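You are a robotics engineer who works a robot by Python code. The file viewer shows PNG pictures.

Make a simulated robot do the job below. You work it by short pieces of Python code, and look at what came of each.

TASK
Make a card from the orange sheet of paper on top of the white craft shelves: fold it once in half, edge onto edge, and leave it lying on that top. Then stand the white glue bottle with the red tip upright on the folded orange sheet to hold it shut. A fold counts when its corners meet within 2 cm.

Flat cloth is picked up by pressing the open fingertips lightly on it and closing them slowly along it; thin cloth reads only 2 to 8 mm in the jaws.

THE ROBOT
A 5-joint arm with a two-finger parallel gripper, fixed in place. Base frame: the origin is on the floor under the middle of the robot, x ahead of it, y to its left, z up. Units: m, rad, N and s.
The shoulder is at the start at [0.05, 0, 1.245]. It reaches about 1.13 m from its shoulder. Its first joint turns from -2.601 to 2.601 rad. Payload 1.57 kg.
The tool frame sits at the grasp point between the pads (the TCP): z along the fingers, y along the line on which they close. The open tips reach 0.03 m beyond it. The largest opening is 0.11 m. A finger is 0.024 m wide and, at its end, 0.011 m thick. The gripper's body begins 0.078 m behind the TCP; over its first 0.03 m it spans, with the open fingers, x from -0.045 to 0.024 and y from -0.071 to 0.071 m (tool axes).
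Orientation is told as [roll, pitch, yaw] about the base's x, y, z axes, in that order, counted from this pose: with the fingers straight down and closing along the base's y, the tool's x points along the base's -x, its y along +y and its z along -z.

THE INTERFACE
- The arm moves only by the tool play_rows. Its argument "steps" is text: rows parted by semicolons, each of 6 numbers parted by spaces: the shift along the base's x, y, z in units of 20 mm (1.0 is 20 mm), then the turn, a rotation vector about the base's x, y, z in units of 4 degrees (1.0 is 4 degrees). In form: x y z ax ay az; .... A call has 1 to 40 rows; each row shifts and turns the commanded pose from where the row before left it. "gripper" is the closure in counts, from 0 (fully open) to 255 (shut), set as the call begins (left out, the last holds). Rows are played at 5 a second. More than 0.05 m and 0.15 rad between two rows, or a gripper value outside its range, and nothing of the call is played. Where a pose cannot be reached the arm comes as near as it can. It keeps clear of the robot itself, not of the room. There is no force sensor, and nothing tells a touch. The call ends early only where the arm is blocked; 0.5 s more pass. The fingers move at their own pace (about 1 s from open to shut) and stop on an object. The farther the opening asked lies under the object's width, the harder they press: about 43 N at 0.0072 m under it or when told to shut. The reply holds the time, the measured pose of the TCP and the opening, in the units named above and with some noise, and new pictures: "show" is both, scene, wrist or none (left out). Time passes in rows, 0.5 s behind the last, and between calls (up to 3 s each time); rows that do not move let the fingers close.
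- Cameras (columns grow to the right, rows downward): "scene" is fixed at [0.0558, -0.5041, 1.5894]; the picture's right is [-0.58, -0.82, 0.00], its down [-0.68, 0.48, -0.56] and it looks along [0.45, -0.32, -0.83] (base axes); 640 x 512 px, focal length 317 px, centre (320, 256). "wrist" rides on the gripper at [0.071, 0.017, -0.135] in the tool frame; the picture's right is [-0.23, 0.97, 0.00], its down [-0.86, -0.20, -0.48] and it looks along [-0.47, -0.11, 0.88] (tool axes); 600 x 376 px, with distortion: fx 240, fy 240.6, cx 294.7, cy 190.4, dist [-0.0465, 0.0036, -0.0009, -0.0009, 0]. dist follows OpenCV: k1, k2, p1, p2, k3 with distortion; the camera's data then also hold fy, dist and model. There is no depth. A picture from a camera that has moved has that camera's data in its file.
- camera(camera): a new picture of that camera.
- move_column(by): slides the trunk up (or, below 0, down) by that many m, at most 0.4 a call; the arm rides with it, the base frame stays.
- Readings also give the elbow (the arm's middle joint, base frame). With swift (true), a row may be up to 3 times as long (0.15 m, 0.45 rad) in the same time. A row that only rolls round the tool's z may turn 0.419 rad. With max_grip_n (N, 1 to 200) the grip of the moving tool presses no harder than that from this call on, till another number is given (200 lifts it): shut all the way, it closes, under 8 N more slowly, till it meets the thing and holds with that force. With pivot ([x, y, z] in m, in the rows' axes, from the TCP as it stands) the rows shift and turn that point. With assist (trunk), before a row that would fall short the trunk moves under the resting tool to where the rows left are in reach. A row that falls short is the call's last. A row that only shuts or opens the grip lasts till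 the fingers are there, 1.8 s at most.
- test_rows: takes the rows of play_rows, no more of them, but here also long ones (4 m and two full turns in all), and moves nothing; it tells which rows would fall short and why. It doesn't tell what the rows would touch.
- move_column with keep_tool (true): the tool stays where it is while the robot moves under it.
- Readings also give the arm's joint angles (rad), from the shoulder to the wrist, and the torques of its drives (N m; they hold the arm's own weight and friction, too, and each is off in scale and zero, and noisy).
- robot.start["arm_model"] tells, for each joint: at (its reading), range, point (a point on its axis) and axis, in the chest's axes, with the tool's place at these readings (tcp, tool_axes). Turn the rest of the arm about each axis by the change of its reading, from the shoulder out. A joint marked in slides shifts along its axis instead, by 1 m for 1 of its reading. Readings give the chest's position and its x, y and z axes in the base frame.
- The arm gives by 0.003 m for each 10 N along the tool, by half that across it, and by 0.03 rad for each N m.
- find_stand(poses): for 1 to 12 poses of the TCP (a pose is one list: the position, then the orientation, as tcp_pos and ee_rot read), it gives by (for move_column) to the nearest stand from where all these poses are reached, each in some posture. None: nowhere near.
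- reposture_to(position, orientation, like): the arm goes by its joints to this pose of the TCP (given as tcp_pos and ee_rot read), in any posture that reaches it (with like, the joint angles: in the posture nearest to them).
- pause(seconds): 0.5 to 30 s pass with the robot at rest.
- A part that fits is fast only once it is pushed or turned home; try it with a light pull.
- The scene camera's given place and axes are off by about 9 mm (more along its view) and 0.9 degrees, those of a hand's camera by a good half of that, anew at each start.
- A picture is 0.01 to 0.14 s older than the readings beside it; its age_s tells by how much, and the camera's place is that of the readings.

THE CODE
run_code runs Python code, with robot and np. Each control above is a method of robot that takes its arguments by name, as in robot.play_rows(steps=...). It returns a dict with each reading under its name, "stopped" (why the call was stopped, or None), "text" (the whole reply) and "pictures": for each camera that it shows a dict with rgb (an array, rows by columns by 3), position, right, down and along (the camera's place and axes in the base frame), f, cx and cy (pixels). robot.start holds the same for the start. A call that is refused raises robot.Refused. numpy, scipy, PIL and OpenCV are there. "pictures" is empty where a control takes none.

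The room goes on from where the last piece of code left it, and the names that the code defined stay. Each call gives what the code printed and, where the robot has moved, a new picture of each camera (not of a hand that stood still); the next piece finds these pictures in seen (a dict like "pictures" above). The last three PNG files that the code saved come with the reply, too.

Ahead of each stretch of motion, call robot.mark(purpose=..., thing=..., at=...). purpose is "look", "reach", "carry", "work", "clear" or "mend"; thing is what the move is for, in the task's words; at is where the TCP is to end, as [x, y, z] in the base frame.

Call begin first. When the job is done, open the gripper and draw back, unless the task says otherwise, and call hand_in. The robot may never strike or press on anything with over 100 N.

Request:
begin()

```text
The code runs in /workdir/runs/start0.
clock: 0.0
tcp_pos: [0.7744, -0.2635, 1.0061]
ee_rot: [-0.001, 0.0, 0.001]
opening: 0.1099
joint angles: [0.349, 0.0, 0.0, 0.251, 0.0, -1.571, -0.349]
joint torques: [0.05, 0.02, -0.02, -0.04, 0.03, -0.02, 0.01]
elbow: [0.6821, -0.2287, 1.2455]
trunk travel left (down, up): [-0.74, 0.23]
chest position: [-0.0007, 0.0002, 1.2447]
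chest axes: [[1.0, 0.0, 0.0001], [0.0, 1.0, 0.0], [-0.0001, 0.0, 1.0]]
at 0 s; pictures: scene, wrist
```

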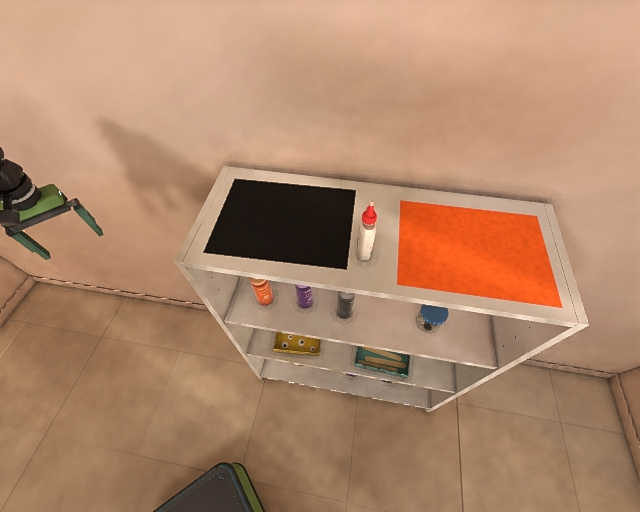

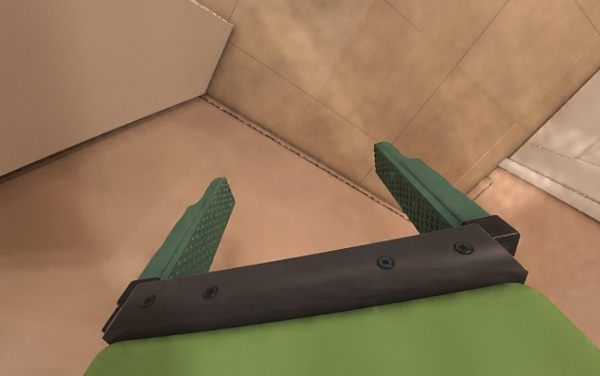

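```python
import json
from PIL import Image
s=robot.start
for k,v in s.items():
    if k!='pictures': print(k, v)
for k,p in s['pictures'].items():
    print(k,{a:b for a,b in p.items() if a!='rgb'})
im=Image.fromarray(s['pictures']['scene']['rgb'])
im.crop((160,140,620,430)).resize((1610,1015),Image.LANCZOS).save('a.png')
print([m for m in dir(robot) if not m.startswith('_')])
```

```text
stopped None
text clock: 0.0
tcp_pos: [0.7744, -0.2635, 1.0061]
ee_rot: [-0.001, 0.0, 0.001]
opening: 0.1099
joint angles: [0.349, 0.0, 0.0, 0.251, 0.0, -1.571, -0.349]
joint torques: [0.05, 0.02, -0.02, -0.04, 0.03, -0.02, 0.01]
elbow: [0.6821, -0.2287, 1.2455]
trunk travel left (down, up): [-0.74, 0.23]
chest position: [-0.0007, 0.0002, 1.2447]
chest axes: [[1.0, 0.0, 0.0001], [0.0, 1.0, 0.0], [-0.0001, 0.0, 1.0]]
clock 0.0
tcp_pos [0.7744, -0.2635, 1.0061]
ee_rot [-0.001, 0.0, 0.001]
opening 0.1099
joint angles [0.349, 0.0, 0.0, 0.251, 0.0, -1.571, -0.349]
joint torques [0.05, 0.02, -0.02, -0.04, 0.03, -0.02, 0.01]
elbow [0.6821, -0.2287, 1.2455]
trunk travel left (down, up) [-0.74, 0.23]
chest position [-0.0007, 0.0002, 1.2447]
chest axes [[1.0, 0.0, 0.0001], [0.0, 1.0, 0.0], [-0.0001, 0.0, 1.0]]
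arm_model {'at': [0.34889, 0.0, 0.0, 0.25115, 0.0, -1.5708, -0.34889], 'range': [[-2.56563, 2.56563], [0.0, 0.0], [0.0, 0.0], [0.0, 0.38397], [-2.86234, 2.86234], [-2.00713, 2.00713], [-3.00197, 3.00197]], 'point': [[0.0501, 0.0, -0.1099], [0.0501, 0.0, 0.0001], [0.426, -0.1367, 0.0001], [0.6808, -0.2294, 0.0001], [0.6808, -0.2294, 0.0001], [0.7747, -0.2636, 0.0001], [0.7747, -0.2636, -0.0649]], 'axis': [[-0.0001, 0.0, -1.0], [0.0, 0.0, 0.0], [0.0, 0.0, 0.0], [0.9398, -0.3418, -0.0001], [0.9398, -0.3418, -0.0001], [-0.3418, -0.9398, 0.0001], [-0.0001, -0.0001, -1.0]], 'slides': [False, False, False, True, False, False, False], 'tcp': [0.7747, -0.2636, -0.2379], 'tool_axes': [[-1.0, 0.0, 0.0001], [0.0, 1.0, -0.0001], [-0.0001, -0.0001, -1.0]]}
scene {'position': array([ 0.0558, -0.5041,  1.5894]), 'right': array([-0.5752, -0.818 ,  0.    ]), 'down': array([-0.6799,  0.4781, -0.5561]), 'along': array([ 0.4549, -0.3199, -0.8311]), 'f': 316.7, 'cx': 320.0, 'cy': 256.0, 'age_s': 0.045}
wrist {'position': array([ 0.7029, -0.2454,  1.1418]), 'right': array([ 2.273e-01,  9.738e-01, -3.000e-04]), 'down': array([ 0.8547, -0.1995,  0.4792]), 'along': array([ 0.4666, -0.1092, -0.8777]), 'f': 240.0, 'cx': 294.7, 'cy': 190.4, 'fy': 240.6, 'dist': array([-0.0465,  0.0036, -0.0009, -0.0009,  0.    ]), 'model': 'radial', 'age_s': 0.044}
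['Refused', 'start']
at 0 s; pictures: a.png
```

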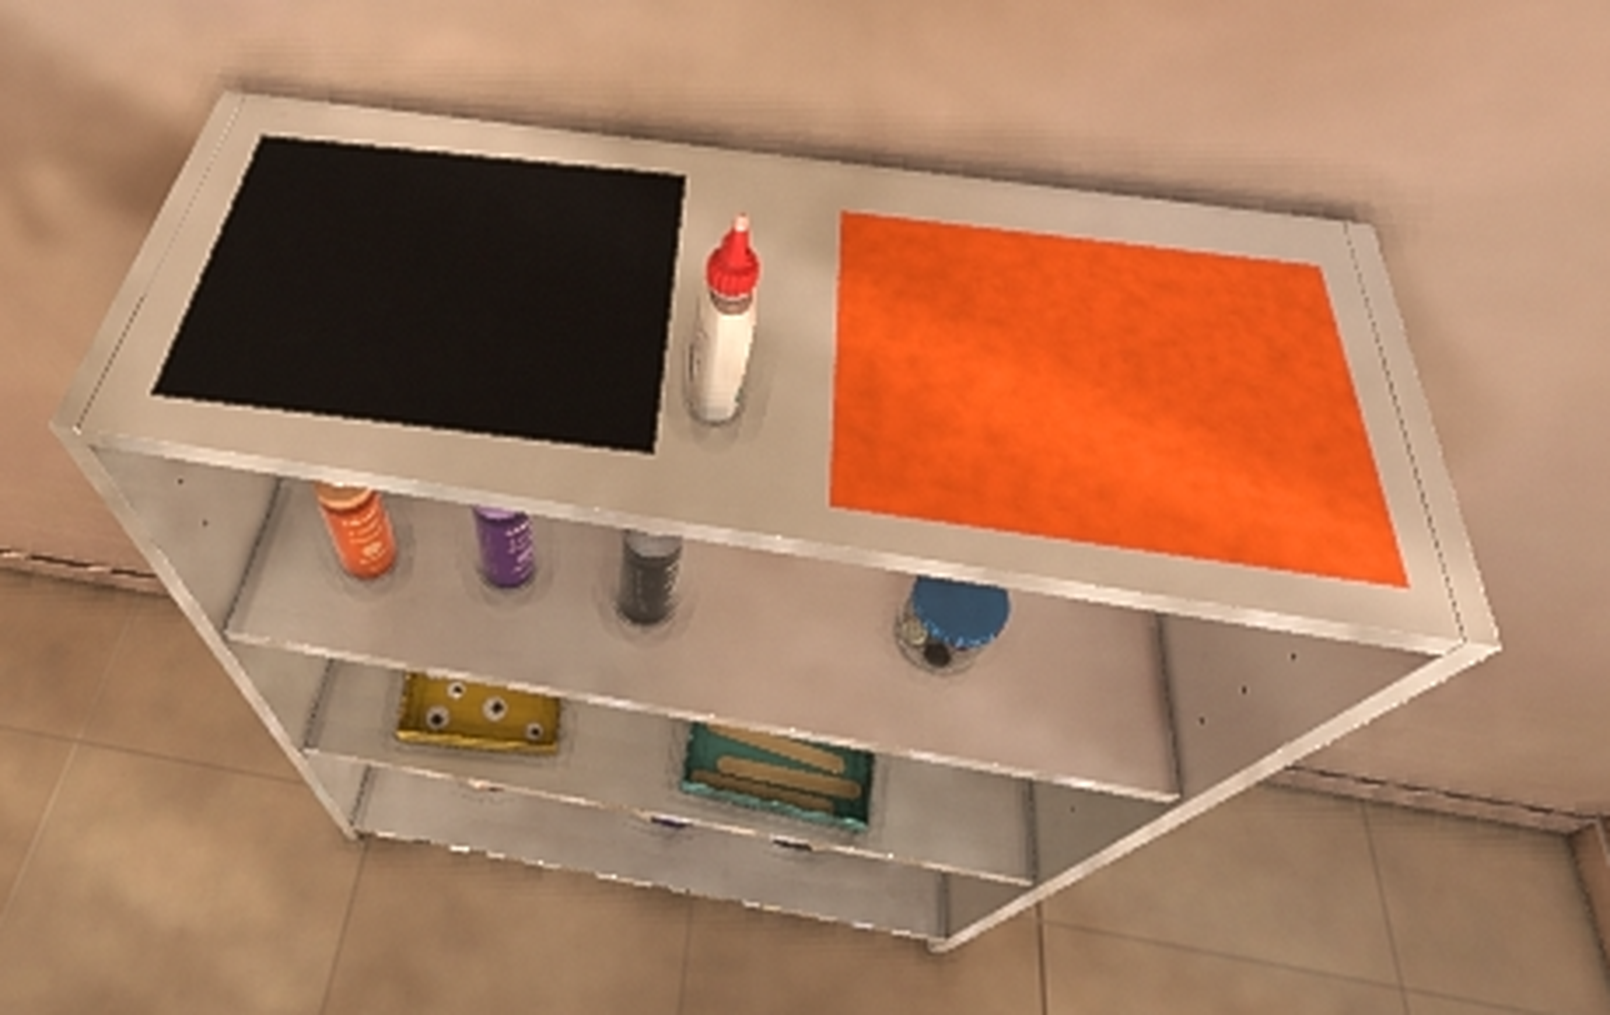

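```python
import cv2
from scipy.spatial.transform import Rotation as Rot
np.set_printoptions(precision=4,suppress=True)
SC=s['pictures']['scene']
def ray(p,u,v):
    if 'dist' in p:
        K=np.array([[p['f'],0,p['cx']],[0,p['fy'],p['cy']],[0,0,1]])
        x,y=cv2.undistortPoints(np.array([[[u,v]]],float),K,np.array(p['dist'],float))[0,0]
    else:
        x,y=(u-p['cx'])/p['f'],(v-p['cy'])/p['f']
    d=np.array(p['along'])+x*np.array(p['right'])+y*np.array(p['down'])
    return np.array(p['position']),d/np.linalg.norm(d)
def onz(p,u,v,z):
    o,d=ray(p,u,v); return o+d*(z-o[2])/d[2]
def proj(p,P):
    P=np.atleast_2d(P)-p['position']
    c=np.stack([P@p['right'],P@p['down'],P@p['along']],1)
    if 'dist' in p:
        K=np.array([[p['f'],0,p['cx']],[0,p['fy'],p['cy']],[0,0,1]])
        return cv2.projectPoints(c,np.zeros(3),np.zeros(3),K,np.array(p['dist'],float))[0][:,0]
    return np.stack([p['cx']+p['f']*c[:,0]/c[:,2],p['cy']+p['f']*c[:,1]/c[:,2]],1)
def c2(x,y): return 160+x/3.5-.5,140+y/3.5-.5
fl=onz(SC,*c2(352,840),0); fr=onz(SC,*c2(938,952),0)
print(fl,fr,np.linalg.norm(fl-fr))
for z in (0.8,0.85,0.9,0.92,0.95,1.0):
    T=[onz(SC,*c2(*q),z) for q in [(50,425),(1502,648),(1371,226),(222,92)]]
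    O=[onz(SC,*c2(*q),z) for q in [(831,505),(1410,588),(1320,266),(842,211)]]
    print(z,np.array(T)[:,:2].tolist(),np.linalg.norm(T[0]-T[1]),np.linalg.norm(T[2]-T[3]),np.linalg.norm(T[1]-T[2]))
    print('  ',np.round(np.array(O)[:,:2],3).tolist(),[round(np.linalg.norm(O[i]-O[(i+1)%4]),4) for i in range(4)])
```

```text
[ 0.5087 -0.4718  0.    ] [-0.051  -1.0264  0.    ] 0.7879226322480235
0.8 [[0.7231115528267853, -0.4428141416599751], [-0.09383057566437204, -1.259089008831725], [0.21203683734676576, -1.5661673131498155], [1.0237914863176973, -0.7450959324327627]] 1.1548589091659294 1.1546011529348685 0.43341891897447177
   [[0.285, -0.932], [-0.026, -1.248], [0.21, -1.481], [0.519, -1.163]] [np.float64(0.4436), np.float64(0.332), np.float64(0.4436), np.float64(0.3295)]
0.85 [[0.6808445428934953, -0.4466959416561763], [-0.08435308797344403, -1.2112685750318946], [0.2021409140286276, -1.498896771399764], [0.9624796364115853, -0.7298314320253164]] 1.081711017782225 1.0814695876362324 0.40596649187955985
   [[0.271, -0.905], [-0.021, -1.201], [0.2, -1.419], [0.49, -1.122]] [np.float64(0.4155), np.float64(0.311), np.float64(0.4155), np.float64(0.3086)]
0.9 [[0.638577532960205, -0.4505777416523775], [-0.07487560028251596, -1.1634481412320639], [0.1922449907104894, -1.4316262296497122], [0.9011677865054731, -0.71456693161787]] 1.0085631263985202 1.0083380223375962 0.37851406478464766
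   [[0.256, -0.878], [-0.016, -1.154], [0.19, -1.357], [0.461, -1.08]] [np.float64(0.3874), np.float64(0.29), np.float64(0.3874), np.float64(0.2877)]
0.92 [[0.6216707289868889, -0.452130461650858], [-0.07108460520614472, -1.1443199677121316], [0.1882866213832341, -1.4047180129496915], [0.8766430465430282, -0.7084611314548915]] 0.9793039698450382 0.9790853962181414 0.36753309394668277
   [[0.25, -0.867], [-0.014, -1.135], [0.186, -1.333], [0.449, -1.063]] [np.float64(0.3762), np.float64(0.2816), np.float64(0.3762), np.float64(0.2794)]
0.95 [[0.5963105230269149, -0.45445954164857877], [-0.06539811259158791, -1.1156277074322334], [0.18234906739235118, -1.3643556878996606], [0.8398559365993611, -0.6993024312104237]] 0.9354152350148155 0.9352064570389599 0.35106163768973553
   [[0.241, -0.85], [-0.011, -1.106], [0.181, -1.295], [0.431, -1.038]] [np.float64(0.3593), np.float64(0.2689), np.float64(0.3593), np.float64(0.2669)]
1.0 [[0.5540435130936247, -0.45834134164477996], [-0.055920624900659854, -1.0678072736324027], [0.172453144074213, -1.297085146149609], [0.7785440866932489, -0.6840379308029774]] 0.8622673436311108 0.8620748917403237 0.32360921059482356
   [[0.227, -0.823], [-0.005, -1.059], [0.171, -1.234], [0.402, -0.996]] [np.float64(0.3312), np.float64(0.2479), np.float64(0.3312), np.float64(0.246)]
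at 0 s; pictures: none, as the robot has not moved
```

```python
z=1.047
for nm,qs in dict(top=[(50,425),(1502,648),(1371,226),(222,92)],orange=[(831,505),(1410,588),(1320,266),(842,211)],black=[(152,394),(654,453),(685,177),(261,136)],glue=[(716,405)]).items():
    P=np.array([onz(SC,*c2(*q),z) for q in qs]); print(nm,P[:,:2].round(4).tolist(),np.linalg.norm(P[:,:2]-[.05,0],axis=1))
for st in ['0 0 1 0 0 0;'*10,'0 0 -1 0 0 0;'*10,'1 0 0 0 0 0;'*10, '0 0 0 0 -1 0;'*20]:
    try:
        r=robot.test_rows(steps=st.rstrip(';')); print(r['text'] if 'text' in r else r)
    except Exception as e: print(e)
    print('--')
```

```text
top [[0.5143, -0.462], [-0.047, -1.0229], [0.1632, -1.2339], [0.7209, -0.6697]] [0.655  1.0274 1.239  0.9479]
orange [[0.2133, -0.7979], [-0.0006, -1.0151], [0.1617, -1.1754], [0.3744, -0.957]] [0.8145 1.0163 1.1807 1.0105]
black [[0.5006, -0.5195], [0.2967, -0.7382], [0.4596, -0.8911], [0.6629, -0.6721]] [0.6877 0.7783 0.9807 0.9096]
glue [[0.302, -0.7884]] [0.8277]
would fall short: row 1, 2, 3, 4, 5, 6, 7, 8, 9, 10 (row 1: the arm can't take that pose from this posture; short by 0.02 m and 0.0 rad; the last pose is in reach with the trunk moved by 0.2 m; with assist the robot looks for a place from which the rows are in reach)
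--
would fall short: row 1, 2, 3, 4, 5, 6, 7, 8, 9, 10 (row 1: the arm can't take that pose from this posture; short by 0.02 m and 0.0 rad; the last pose is in reach with the trunk moved by -0.2 m; with assist the robot looks for a place from which the rows are in reach)
--
would fall short: row 7, 8, 9, 10 (row 7: joint 2 at its end (1 is at the shoulder); short by 0.008 m and 0.0 rad; no clear posture reaches the last pose from here; with assist the robot looks for a place from which the rows are in reach)
--
would fall short: row 3, 9, 10, 11, 12, 13, 14, 15, 16, 17, 18, 19, 20 (row 3: the arm can't take that pose from this posture; short by 0.002 m and 0.07 rad; no clear posture reaches the last pose from here; with assist the robot looks for a place from which the rows are in reach)
--
at 0 s; pictures: scene, wrist
```

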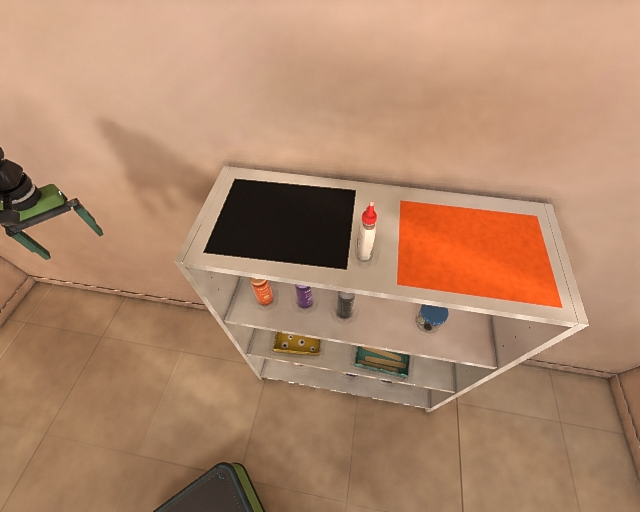

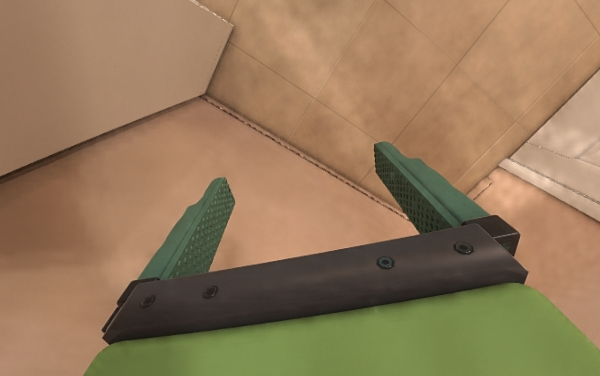

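```python
from scipy.optimize import least_squares
AM=s['arm_model']; IDX=[0,3,4,5,6]
Q0=np.array(AM['at'])[IDX]; LO=np.array(AM['range'])[IDX,0]; HI=np.array(AM['range'])[IDX,1]
R0=np.diag([-1.,1,-1])
def Rz(a): return Rot.from_rotvec([0,0,a]).as_matrix()
def Rx(a): return Rot.from_rotvec([a,0,0]).as_matrix()
def Ry(a): return Rot.from_rotvec([0,a,0]).as_matrix()
LT=0.238; RW0=np.hypot(.7747-.0501,.2636)-Q0[1]
def fk(q,h):
    B=Rz(-q[0]); w=np.array([0.0497,0.0001,h])+B@[RW0+q[1],0,0]
    R=B@Rx(q[2])@Ry(-(q[3]+np.pi/2))@Rz(-q[4])@R0
    return w+LT*R[:,2],R
def ik(p,R,qprev=None):
    w=p-LT*R[:,2]; d=w[:2]-[0.0497,0.0001]
    q1=-np.arctan2(d[1],d[0]); sl=np.linalg.norm(d)-RW0
    M=Rz(q1)@R@R0.T
    a,b,c=Rot.from_matrix(M).as_euler('XYZ')
    return np.array([q1,sl,a,-b-np.pi/2,-c]),w[2]
def rd(r): return np.array(r['tcp_pos']),Rot.from_euler('xyz',r['ee_rot']).as_matrix()@R0
def qof(r): return np.array(r['joint angles'])[IDX]
print(fk(Q0,1.2447),RW0, ik(*fk(np.array([1.5,.3,.4,-1.,.2]),1.3)))
# many scene frames, averaged
fr=[robot.camera(camera='scene')['pictures']['scene']['rgb'].astype(float) for i in range(6)]
AVG=np.mean(fr,0)
Image.fromarray(AVG.astype(np.uint8)).crop((335,185,405,280)).resize((770,1045),Image.BICUBIC).save('a.png')
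Image.fromarray(AVG.astype(np.uint8)).crop((385,185,600,335)).resize((1505,1050),Image.BICUBIC).save('b.png')
def omask(rgb):
    a=rgb.astype(float); return (a[...,0]-a[...,2])/(a[...,0]+a[...,2]+20)
from scipy.ndimage import map_coordinates
def edgepts(img,p0,p1,n=30,w=4,lo=.1,hi=.9):
    p0=np.array(p0,float);p1=np.array(p1,float);d=(p1-p0)/np.linalg.norm(p1-p0);nn=np.array([-d[1],d[0]]);out=[]
    for t in np.linspace(lo,hi,n):
        c=p0+t*(p1-p0); ss=np.linspace(-w,w,int(w*10)+1); P=c+ss[:,None]*nn
        v=map_coordinates(img,[P[:,1],P[:,0]],order=1); a,b=v[:4].mean(),v[-4:].mean()
        f=np.clip((v-b)/(a-b+1e-9),0,1); out.append(c+nn*(-w+np.trapezoid(f,ss)))
    return np.array(out)
def fitline(P):
    c=P.mean(0); d=np.linalg.svd(P-c)[2][0]; return c,d
def inter(l,m):
    t=np.linalg.solve(np.array([l[1],-m[1]]).T,m[0]-l[0]); return l[0]+t[0]*l[1]
q4=[c2(*q) for q in [(831,505),(1410,588),(1320,266),(842,211)]]
L=[fitline(edgepts(AVG[...,2],q4[i],q4[(i+1)%4])) for i in range(4)]
OC=np.array([inter(L[i-1],L[i]) for i in range(4)]); print(OC)
O=np.array([onz(SC,*c,1.047) for c in OC]); print(O,[np.linalg.norm(O[i]-O[(i+1)%4]) for i in range(4)])
```

```text
(array([ 0.7743, -0.2635,  1.0067]), array([[-1.,  0., -0.],
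       [-0.,  1.,  0.],
       [ 0.,  0., -1.]])) 0.5199077929053049 (array([ 1.5,  0.3,  0.4, -1. ,  0.2]), np.float64(1.3))
[[396.7012 284.0276]
 [561.9937 307.3528]
 [536.517  215.5826]
 [400.1166 200.1417]]
[[ 0.2132 -0.7972  1.047 ]
 [-0.     -1.0148  1.047 ]
 [ 0.1617 -1.175   1.047 ]
 [ 0.3735 -0.9563  1.047 ]] [np.float64(0.3046527268077579), np.float64(0.2276376277012913), np.float64(0.30436867450359767), np.float64(0.22586673347229122)]
at 0 s; pictures: a.png, b.png
```

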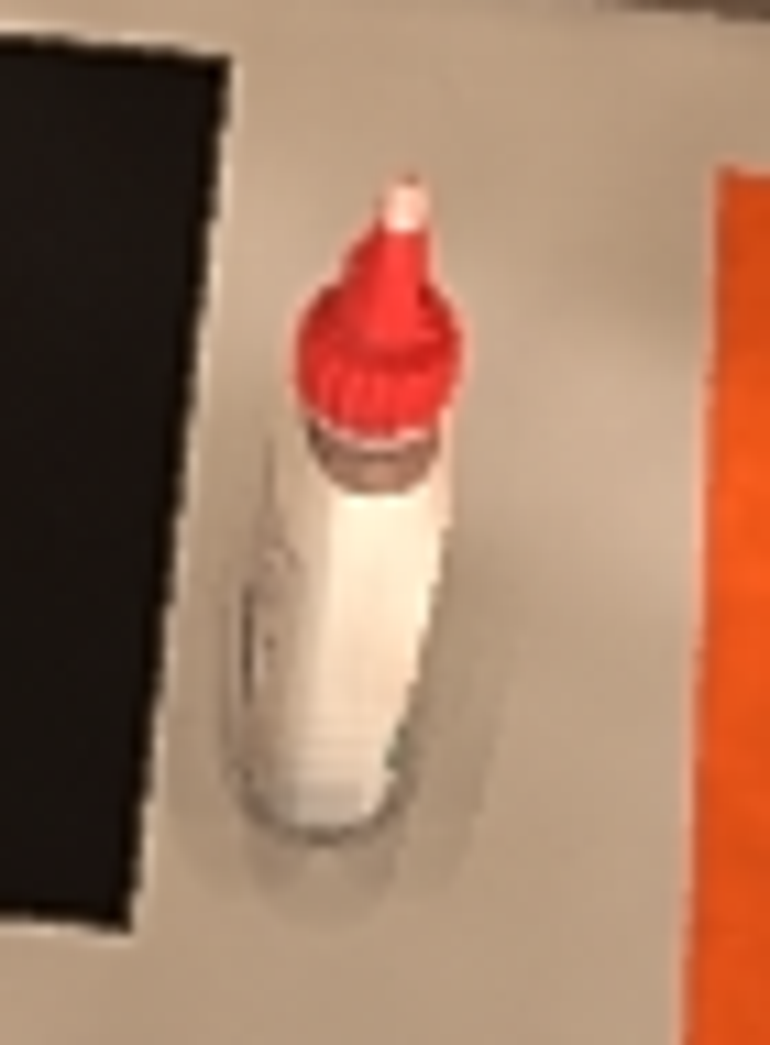

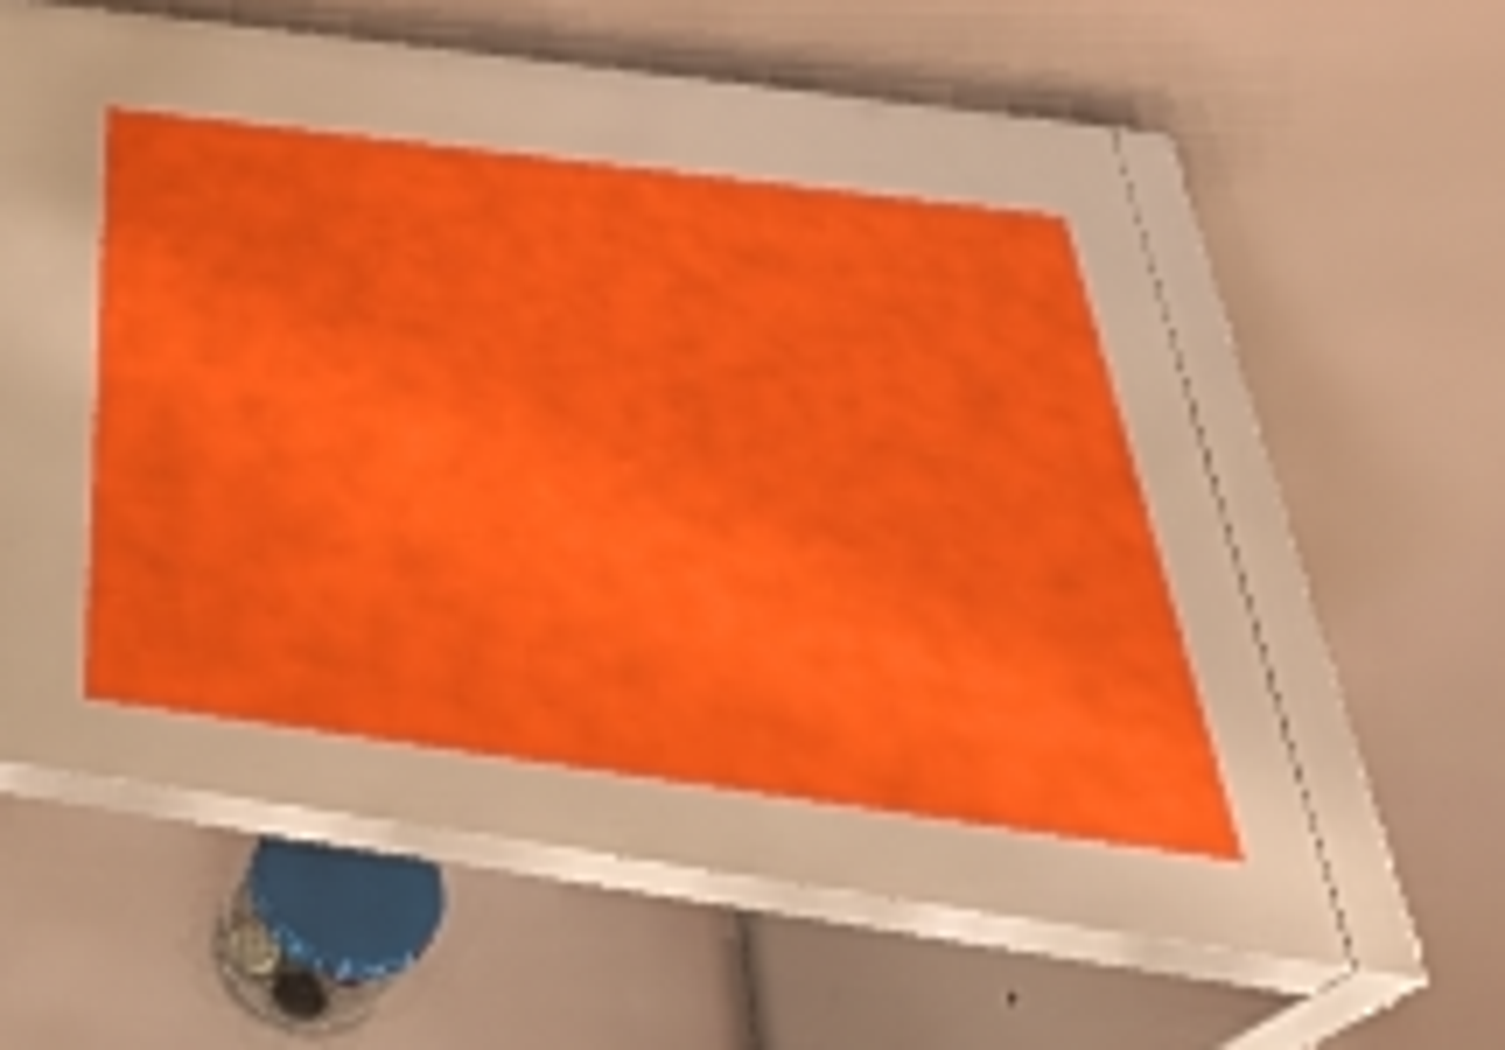

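```python
ZT=1.047; K=np.array([0,0,1.])
gb=onz(SC,364.5,253.6,ZT); o,d=ray(SC,371.2,201)
tt=np.dot(gb[:2]-o[:2],d[:2])/np.dot(d[:2],d[:2]); print('glue base',gb,'tip',o+tt*d)
U=((O[1]-O[0])+(O[2]-O[3])); U/=np.linalg.norm(U); V=np.cross(K,U); CEN=O.mean(0); print(U,V,CEN)
def toolR(t,phi=0,yaw=0):
    # tilt t toward V, then phi about V (fingers toward +U), camera on the near/low side
    z=np.sin(t)*V-np.cos(t)*K; x=-np.cos(t)*V-np.sin(t)*K; y=np.cross(z,x)
    R=np.stack([x,y,z],1)
    return Rz(yaw)@Rot.from_rotvec(V*phi).as_matrix()@R
print('phi check',toolR(0,.5)[:,2]@U, 'y',toolR(0)[:,1]@U)
def rows_from(poses,start):
    out=[];p0,Ra=start
    for p,R in poses:
        out.append(np.r_[(p-p0)/.02,Rot.from_matrix(R@Ra.T).as_rotvec()/np.radians(4)]); p0,Ra=p,R
    out=np.array(out)
    assert np.linalg.norm(out[:,:3],axis=1).max()<2.5 and np.linalg.norm(out[:,3:],axis=1).max()<2.148,(np.linalg.norm(out[:,:3],axis=1).max(),np.linalg.norm(out[:,3:],axis=1).max())
    return ';'.join(' '.join('%.4f'%x for x in r) for r in out)
def ease(n):
    t=np.arange(1,n+1)/n; return t-np.sin(2*np.pi*t)/(2*np.pi)*0.8
T35=np.radians(35)
Rp=toolR(T35); tip=CEN+0.012*V
qp,hp=ik(tip-0.03*Rp[:,2],Rp); print(qp,hp)
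H0=1.2447
poses=[fk(Q0+(qp-Q0)*a,H0) for a in ease(38)]
try:
    st=rows_from(poses,fk(Q0,H0)); print(robot.test_rows(steps=st)['text'])
except AssertionError as e: print(e)
print(np.array([p+0.03*R[:,2] for p,R in poses])[::3])
```

```text
glue base [ 0.3046 -0.7917  1.047 ] tip [ 0.3097 -0.7871  1.2009]
[-0.6978 -0.7163  0.    ] [ 0.7163 -0.6978  0.    ] [ 0.1871 -0.9858  1.047 ]
phi check -0.479425538604203 y -0.9999999999999999
[ 1.5304  0.3678  0.4486 -1.1412 -0.8575] 1.26653274786945
every row is in reach
[[ 0.774  -0.2679  0.9767]
 [ 0.7725 -0.2858  0.9767]
 [ 0.7686 -0.3196  0.9769]
 [ 0.7582 -0.3774  0.9777]
 [ 0.7347 -0.4616  0.9796]
 [ 0.6901 -0.5672  0.9834]
 [ 0.6199 -0.6813  0.9894]
 [ 0.5278 -0.7874  0.9973]
 [ 0.4273 -0.8722  1.0058]
 [ 0.336  -0.9305  1.0135]
 [ 0.2674 -0.9651  1.0192]
 [ 0.2248 -0.9832  1.0227]
 [ 0.2015 -0.9921  1.0247]]
at 0 s; pictures: scene, wrist
```

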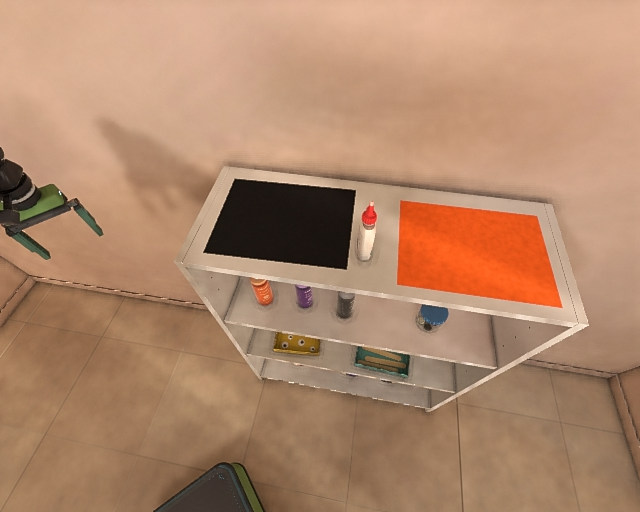

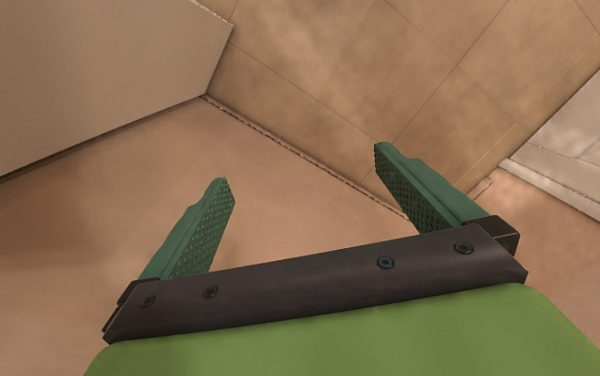

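```python
def toolR(t,phi=0,yaw=0):
    z=np.sin(t)*V-np.cos(t)*K; x=-np.cos(t)*V-np.sin(t)*K; y=np.cross(z,x)
    return Rz(yaw)@Rot.from_rotvec(-V*phi).as_matrix()@np.stack([x,y,z],1)
FL=np.array([0.5143,-0.462,ZT]); NV=np.array([.7069,-.7073,0]); GL=np.array([.307,-.7895,ZT])
def gpts(op=0.11):
    P=[]
    for sg in(-1,1):
        for z in np.linspace(-.078,.03,7):
            for x in(-.012,.012):
                for y in (op/2,op/2+.011+(.03-z)*.06): P.append([x,sg*y,z])
    for x in(-.045,-.01,.024):
        for y in np.linspace(-.071,.071,7):
            for z in(-.078,-.108,-.14): P.append([x,y,z])
    for dx in(-.02,.02):
        for dy in(-.03,.03):
            for dz in(-.025,.012): P.append([.071+dx,.017+dy,-.135+dz])
    for z in np.linspace(-.15,-.27,5):
        for a in np.arange(8)*np.pi/4: P.append([.045*np.cos(a),.045*np.sin(a),z])
    return np.array(P)
def clear(p,R,op=.11):
    P=p+gpts(op)@R.T
    rr=np.linalg.norm(P[:,:2]-GL[:2],axis=1); rad=np.where(P[:,2]>ZT+.11,.015,.03)
    g=np.hypot(np.maximum(rr-rad,0),np.maximum(P[:,2]-1.205,0)).min()
    vv=(P-FL)@NV; wall=(0.296-vv).min()
    on=vv>-0.005; tab=(P[on,2]-ZT).min() if on.any() else 1
    return g,wall,tab
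def appr(a):
    q=Q0+(qp-Q0)*a; q[1]=Q0[1]+(qp[1]-Q0[1])*a**3-0.06*np.sin(np.pi*a**.8)*(1-a); return q
for dh in(.19,.22):
    C=np.array([clear(*fk(appr(a),H0+dh),.09) for a in ease(38)]); print(dh,C.min(0))
```

```text
0.19 [0.0526 0.0834 0.1179]
0.22 [0.0679 0.0834 0.1479]
at 0 s; pictures: none, as the robot has not moved
```

```python
def show(r):
    print({k:r[k] for k in ['clock','tcp_pos','ee_rot','opening','joint angles','joint torques','chest position','stopped']})
robot.mark(purpose='reach',thing='orange sheet of paper',at=[float(x) for x in tip-0.03*Rp[:,2]])
r=robot.move_column(by=0.19); show(r)
H=H0+0.19
poses=[fk(appr(a),H) for a in ease(34)]
r=robot.play_rows(steps=rows_from(poses,fk(Q0,H)),gripper=70,show='both'); show(r)
CMD=poses[-1]; QC=qp.copy(); print(CMD[0],rd(r)[0], Rot.from_matrix(rd(r)[1]@CMD[1].T).as_rotvec())
W1=r['pictures']['wrist']
```

```text
{'clock': 2.5, 'tcp_pos': [0.775, -0.2641, 1.1967], 'ee_rot': [-0.001, 0.0, 0.001], 'opening': 0.1099, 'joint angles': [0.349, 0.0, 0.0, 0.251, 0.0, -1.571, -0.349], 'joint torques': [0.15, 0.03, -0.03, -0.29, 0.01, 0.0, 0.0], 'chest position': [-0.0007, -0.0001, 1.4346], 'stopped': None}
Traceback (most recent call last):
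  File "code7", line 8, in <module>
    r=robot.play_rows(steps=rows_from(poses,fk(Q0,H)),gripper=70,show='both'); show(r)
                            ~~~~~~~~~^^^^^^^^^^^^^^^^
  File "code5", line 17, in rows_from
    assert np.linalg.norm(out[:,:3],axis=1).max()<2.5 and np.linalg.norm(out[:,3:],axis=1).max()<2.148,(np.linalg.norm(out[:,:3],axis=1).max(),np.linalg.norm(out[:,3:],axis=1).max())
           ^^^^^^^^^^^^^^^^^^^^^^^^^^^^^^^^^^^^^^^^^^^^^^^^^^^^^^^^^^^^^^^^^^^^^^^^^^^^^^^^^^^^^^^^^^^
AssertionError: (np.float64(2.5032330208983833), np.float64(0.7701753783130606))
at 3 s; pictures: scene, wrist
```

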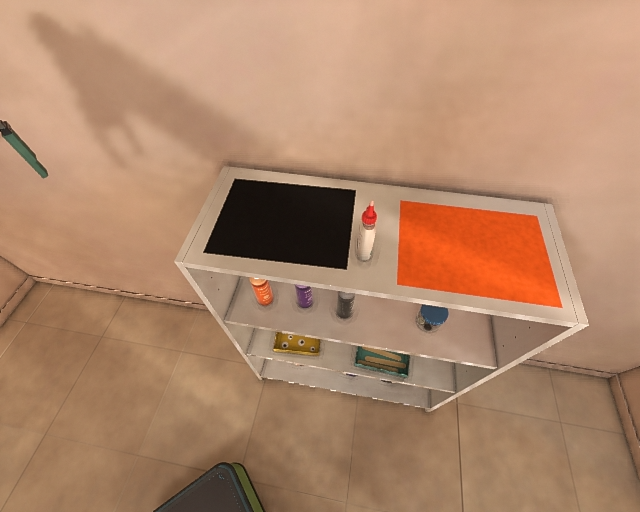

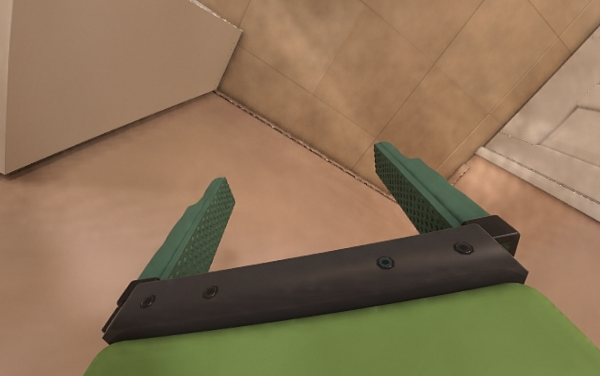

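```python
W0b=seen['wrist']
poses=[fk(appr(a),H) for a in ease(38)]
r=robot.play_rows(steps=rows_from(poses,fk(Q0,H)),gripper=70,show='both'); show(r)
CMD=poses[-1]; QC=qp.copy(); print(CMD[0],rd(r)[0], Rot.from_matrix(rd(r)[1]@CMD[1].T).as_rotvec())
W1=r['pictures']['wrist']
```

```text
{'clock': 10.6, 'tcp_pos': [0.184, -0.9829, 1.2389], 'ee_rot': [-0.002, -0.612, -0.767], 'opening': 0.0801, 'joint angles': [1.531, 0.0, 0.0, 0.368, 0.45, -1.141, -0.862], 'joint torques': [0.53, 0.04, -0.02, -0.33, 0.47, 0.55, -0.01], 'chest position': [-0.0004, -0.0, 1.4332], 'stopped': None}
[ 0.1833 -0.9822  1.2397] [ 0.184  -0.9829  1.2389] [-0.002   0.0003  0.0042]
at 11 s; pictures: scene, wrist
```

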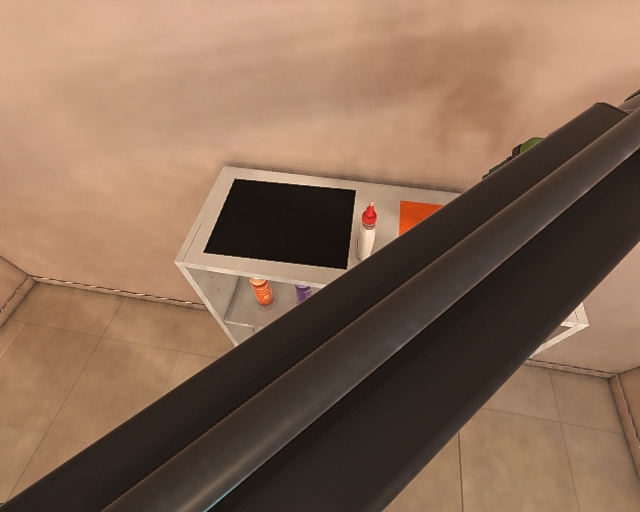

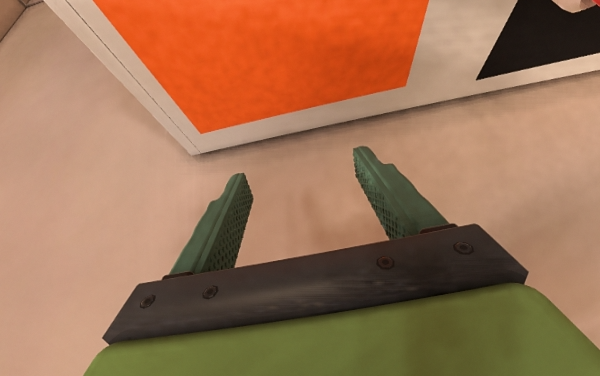

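```python
def wavg(n=4,cam='wrist'):
    ps=[robot.camera(camera=cam)['pictures'][cam] for i in range(n)]
    p=dict(ps[0]); p['rgb']=np.mean([x['rgb'].astype(float) for x in ps],0)
    for k in('position','right','down','along'): p[k]=np.mean([x[k] for x in ps],0)
    return p
def save(p,name,box=None,sc=2.5,rot=False):
    im=Image.fromarray(np.clip(p['rgb'],0,255).astype(np.uint8))
    if box: im=im.crop(box)
    im=im.resize((int(im.width*sc),int(im.height*sc)),Image.BICUBIC)
    if rot: im=im.rotate(180)
    im.save(name)
W1=wavg(); save(W1,'a.png'); save(W1,'b.png',(200,130,420,260),7)
print(proj(W1,O))
img=W1['rgb'][...,2]
E1={'BC':edgepts(img,(93,2),(201,133)),'CD':edgepts(img,(201,133),(406,86)),'DA':edgepts(img,(406,86),(429,2))}
for z in(1.037,1.047,1.057):
    Ls={k:fitline(np.array([onz(W1,*p,z)[:2] for p in e])) for k,e in E1.items()}
    C_=inter(Ls['BC'],Ls['CD']);D_=inter(Ls['CD'],Ls['DA'])
    print(z,C_,D_,np.linalg.norm(C_-D_),[np.degrees(np.arctan(l[1][1]/l[1][0])).round(2) for l in Ls.values()])
print(np.degrees(np.arctan(U[1]/U[0])))
```

```text
[[ 464.1762 -211.475 ]
 [  34.145   -63.7896]
 [ 194.6108  131.1782]
 [ 397.985    82.6456]]
1.037 [ 0.1735 -1.1877] [ 0.3992 -0.9568] 0.3228846366598231 [np.float64(-44.58), np.float64(45.65), np.float64(-44.81)]
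1.047 [ 0.1707 -1.1762] [ 0.3881 -0.9538] 0.31100951210447864 [np.float64(-44.58), np.float64(45.65), np.float64(-44.81)]
1.057 [ 0.1679 -1.1648] [ 0.3771 -0.9509] 0.29913438754913374 [np.float64(-44.58), np.float64(45.65), np.float64(-44.81)]
45.74766035024508
at 11 s; pictures: a.png, b.png
```

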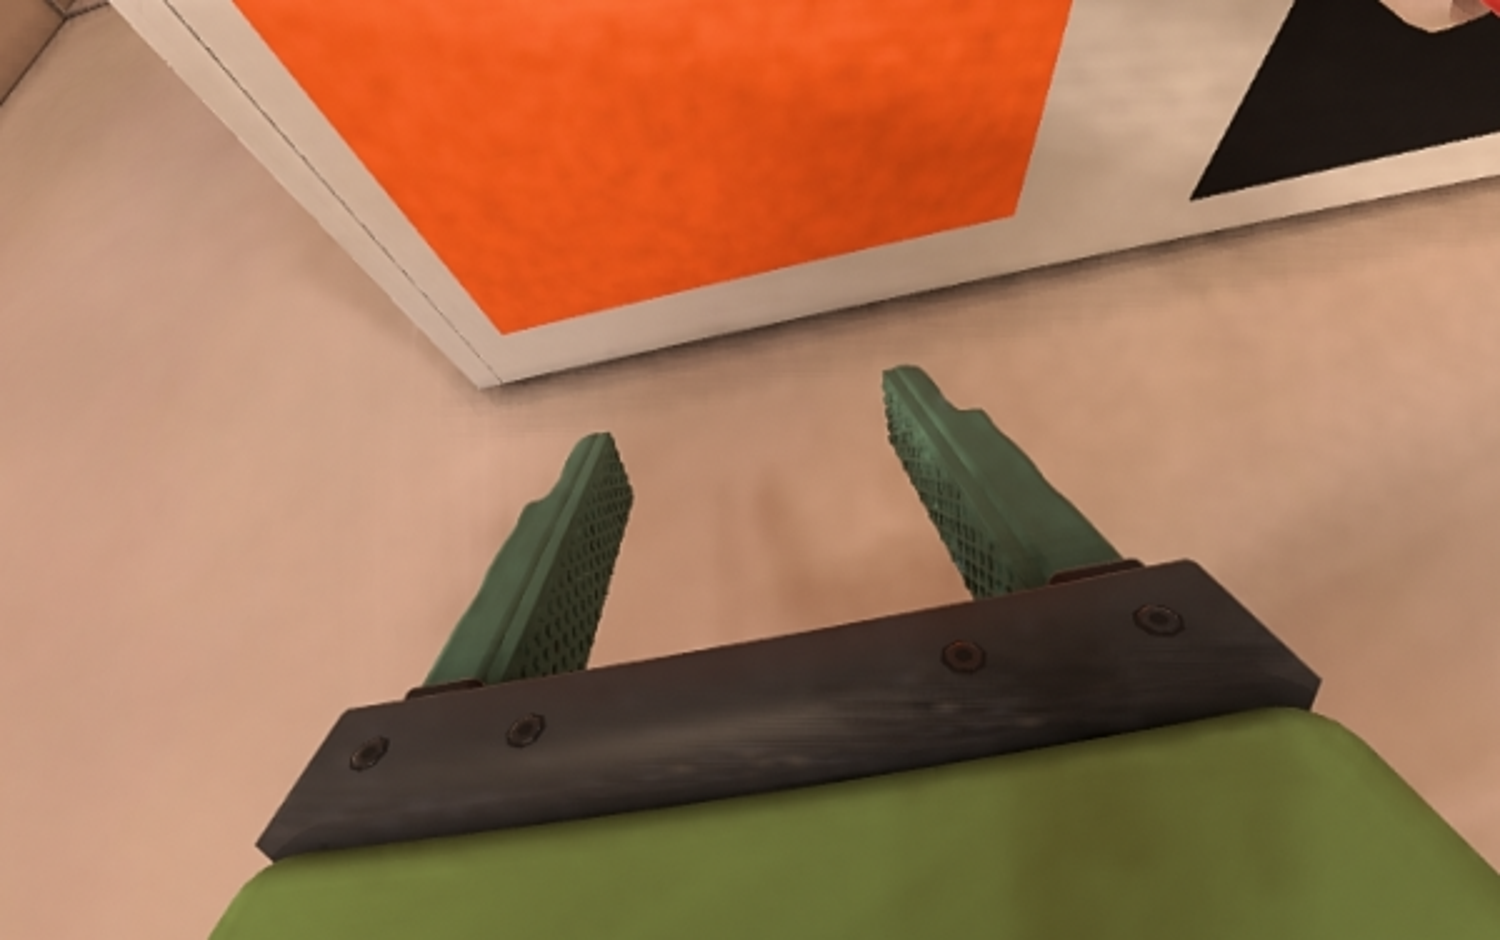

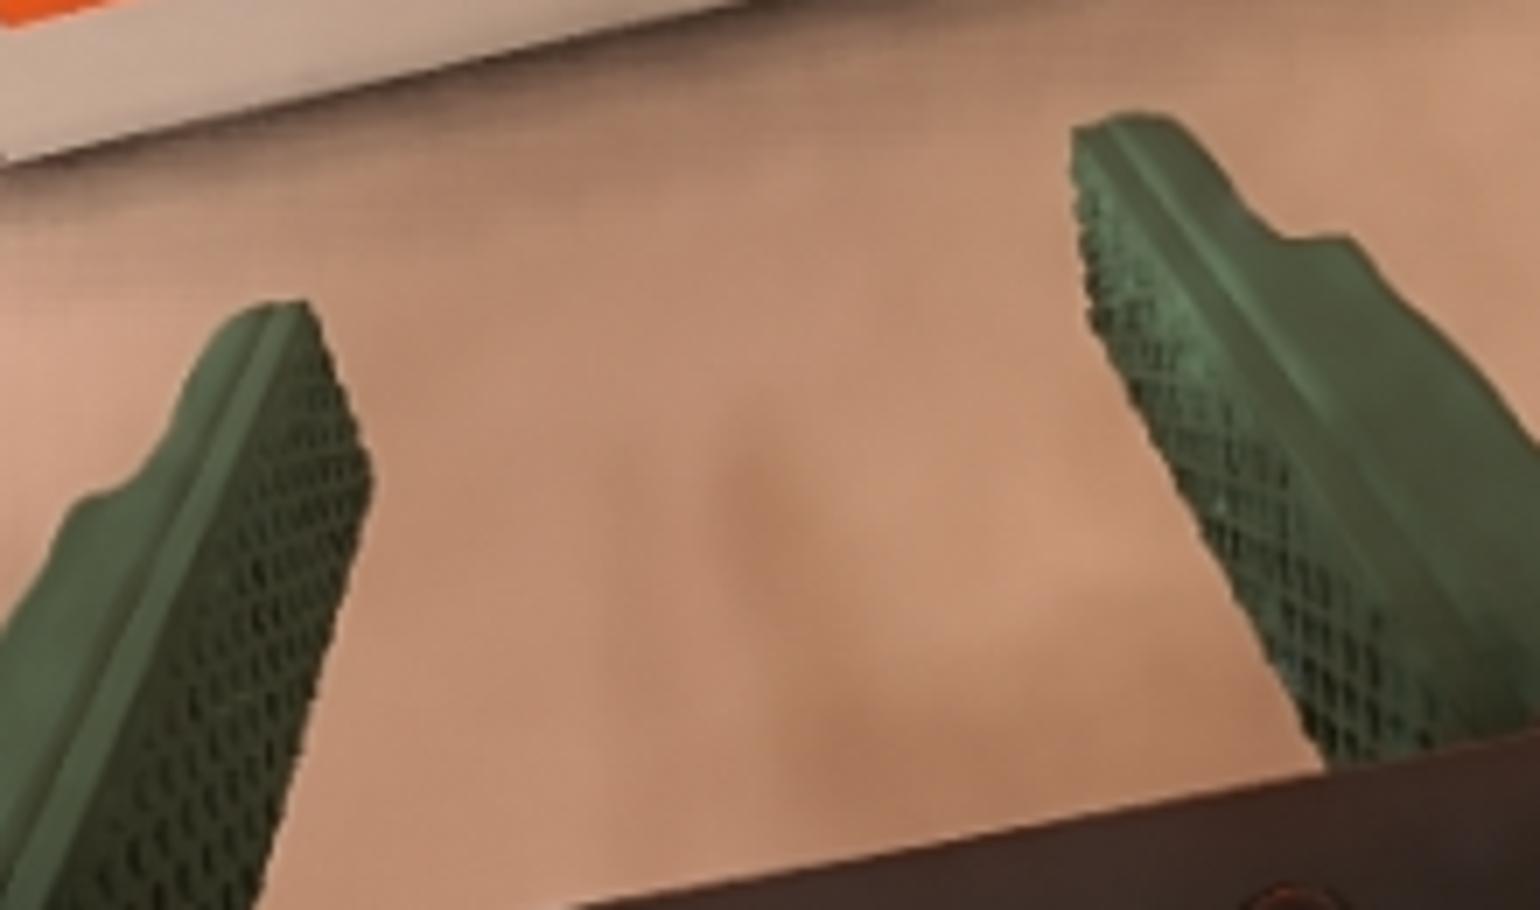

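```python
p,R=rd(r); P1=(p,R)
print(proj(W1,[p+R@np.array([x,y,.03]) for y in(-.04,.04) for x in(.012,-.012)]))
r=robot.move_column(by=-0.10); show(r); H-=0.10
W2=wavg(); save(W2,'a.png'); P2=rd(r)
print(proj(W2,O+[.01,0,.005]))
```

```text
[[238.8922 167.5346]
 [248.9629 194.6773]
 [345.0684 144.1077]
 [349.1847 173.9458]]
{'clock': 12.1, 'tcp_pos': [0.1837, -0.9822, 1.1385], 'ee_rot': [-0.002, -0.608, -0.769], 'opening': 0.0801, 'joint angles': [1.531, 0.0, 0.0, 0.368, 0.449, -1.141, -0.862], 'joint torques': [0.45, 0.01, -0.02, 0.25, 0.57, 0.52, -0.04], 'chest position': [0.0001, -0.0, 1.3346], 'stopped': None}
[[ 589.6228 -165.0351]
 [ -17.3306   22.6455]
 [ 197.278   195.1872]
 [ 430.1579  146.3409]]
at 12 s; pictures: scene, wrist, a.png
```

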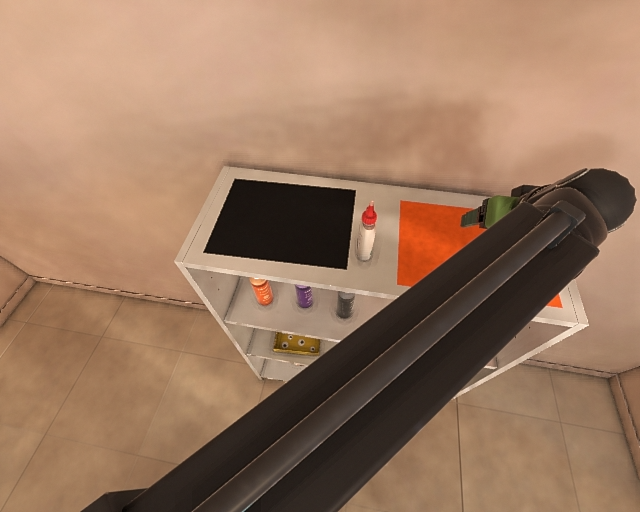

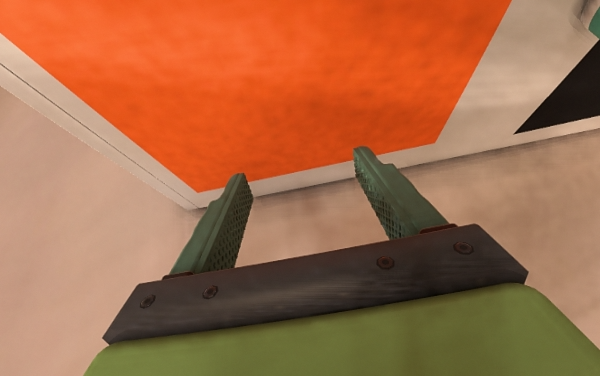

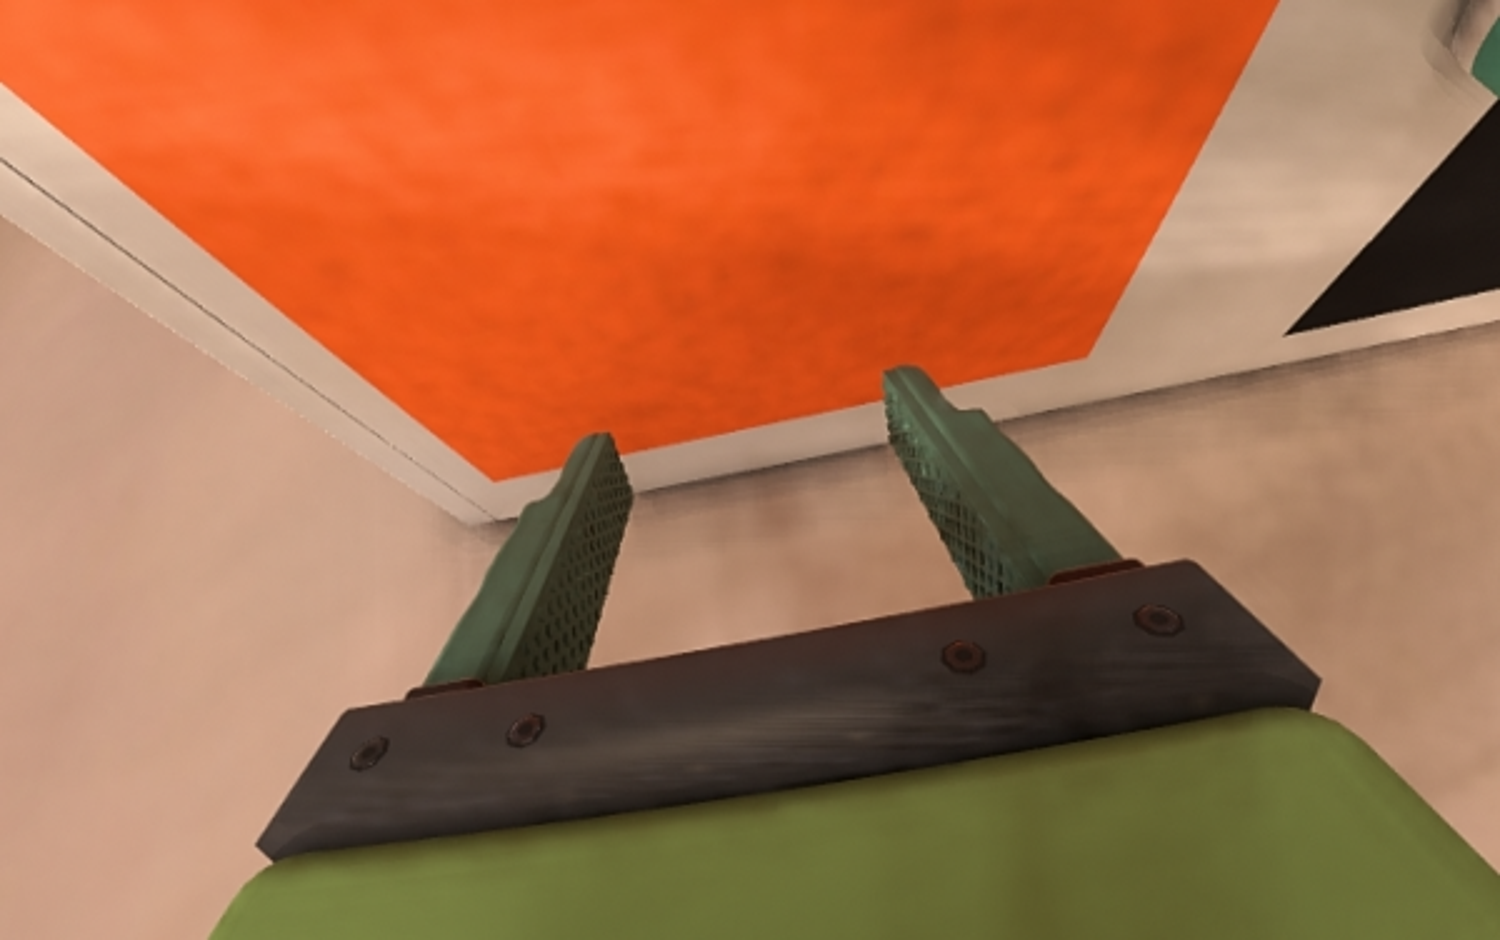

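```python
img=W2['rgb'][...,2]
E2={'BC':edgepts(img,(2,35),(197,192)),'CD':edgepts(img,(255,180),(350,160.5),n=15),'DA':edgepts(img,(435,142),(510,2))}
E2['CD']=np.r_[E2['CD'],edgepts(img,(385,153),(433,143),n=8),edgepts(img,(200,191.5),(225,186.5),n=4,w=3)]
ES={k:edgepts(AVG[...,2],q4[i],q4[(i+1)%4]) for i,k in enumerate(['AB','BC','CD','DA'])}
def adj(p,d):
    M=np.stack([p['right'],p['down'],p['along']],1); q=dict(p)
    M2=M@Rot.from_rotvec(d[3:]).as_matrix(); q['position']=p['position']+M@d[:3]
    q['right'],q['down'],q['along']=M2.T; return q
def sheet(x):
    c=np.array([x[0],x[1],x[2]]);u=np.array([np.cos(x[3]),np.sin(x[3]),0]);v=np.cross(K,u)
    return np.array([c-u*x[4]/2-v*x[5]/2,c+u*x[4]/2-v*x[5]/2,c+u*x[4]/2+v*x[5]/2,c-u*x[4]/2+v*x[5]/2])
def eres(p,E,S):
    out=[]
    for k,e in E.items():
        a,b=S['ABCD'.index(k[0])],S['ABCD'.index(k[1])]
        n=np.cross(a-p['position'],b-p['position']);n/=np.linalg.norm(n)
        out+= [p['f']*np.dot(n,ray(p,*q)[1]) for q in e[::2]]
    return np.array(out)
# nominal wrist camera in the tool frame
Mw=np.stack([W2['right'],W2['down'],W2['along']],1)
def camtool(p,P): 
    q=dict(p); q['position']=P[1].T@(p['position']-P[0])
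    for k in('right','down','along'): q[k]=P[1].T@p[k]
    return q
P0=rd(s); cts=[camtool(s['pictures']['wrist'],P0),camtool(W1,P1),camtool(W2,P2)]
for c in cts: print(c['position'],c['right'],c['along'])
CT=dict(cts[0])
for k in('position','right','down','along'): CT[k]=np.mean([c[k] for c in cts],0)
FOBS=np.array([(243.4,172.4),(252.8,197.8),(352.7,148.1),(355.3,175.5)])
def res(x,size=True):
    S=sheet(x); dw=x[6:12]; ds=x[12:18]
    F=np.array([[sx*x[18],sy*.04,.03+x[19]] for sy in(-1,1) for sx in(1,-1)])
    return np.r_[eres(adj(W1,dw),E1,S)/1.0,eres(adj(W2,dw),E2,S)/1.0,eres(adj(SC,ds),ES,S)/.7,
        (proj(adj(CT,dw),F)-FOBS).ravel()/.7,dw[:3]/.003,dw[3:]/.006,ds[:3]/.006,ds[3:]/.01,(x[18]-.0115)/.001,x[19]/.001,
        (x[4]-.3048)/(.001 if size else .02),(x[5]-.2286)/(.001 if size else .02)]
x0=np.r_[CEN,np.arctan2(U[1],U[0]),.3048,.2286,np.zeros(12),.012,0]
for size in(False,True):
    sol=least_squares(res,x0,args=(size,),x_scale=.01); x=sol.x
    sd=np.sqrt(np.diag(np.linalg.inv(sol.jac.T@sol.jac)))
    print(x[:6],sd[:6],'\n',x[6:12],x[12:18],x[18:],sol.cost)
DW=x[6:12];DS=x[12:18];SH=sheet(x);print(SH)
```

```text
[ 0.0715  0.018  -0.1357] [-0.2283  0.9736 -0.0007] [-0.4665 -0.1088  0.8778]
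[ 0.0717  0.0172 -0.1359] [-0.2272  0.9738  0.0017] [-0.4664 -0.1103  0.8776]
[ 0.0722  0.0169 -0.1358] [-0.2255  0.9743 -0.0008] [-0.4667 -0.1072  0.8779]
[ 0.1949 -0.9839  1.0458 -2.3529  0.3079  0.2301] [0.0015 0.0014 0.0013 0.0054 0.0014 0.0018] 
 [-0.0051 -0.0023  0.0038  0.0007  0.0032  0.0066] [-0.0071 -0.0028 -0.0063  0.0031 -0.0045  0.0043] [ 0.011  -0.0003] 11.843903962954094
[ 0.194  -0.9829  1.0471 -2.3525  0.3058  0.2286] [0.0014 0.0013 0.0011 0.0053 0.0008 0.0008] 
 [-0.005  -0.002   0.0037  0.0025  0.0026  0.0066] [-0.0051 -0.0026 -0.0039  0.0029 -0.0049  0.0042] [ 0.011  -0.0004] 13.43669611160681
[[ 0.2206 -0.7939  1.0471]
 [ 0.0051 -1.0109  1.0471]
 [ 0.1674 -1.172   1.0471]
 [ 0.3828 -0.9549  1.0471]]
at 12 s; pictures: none, as the robot has not moved
```

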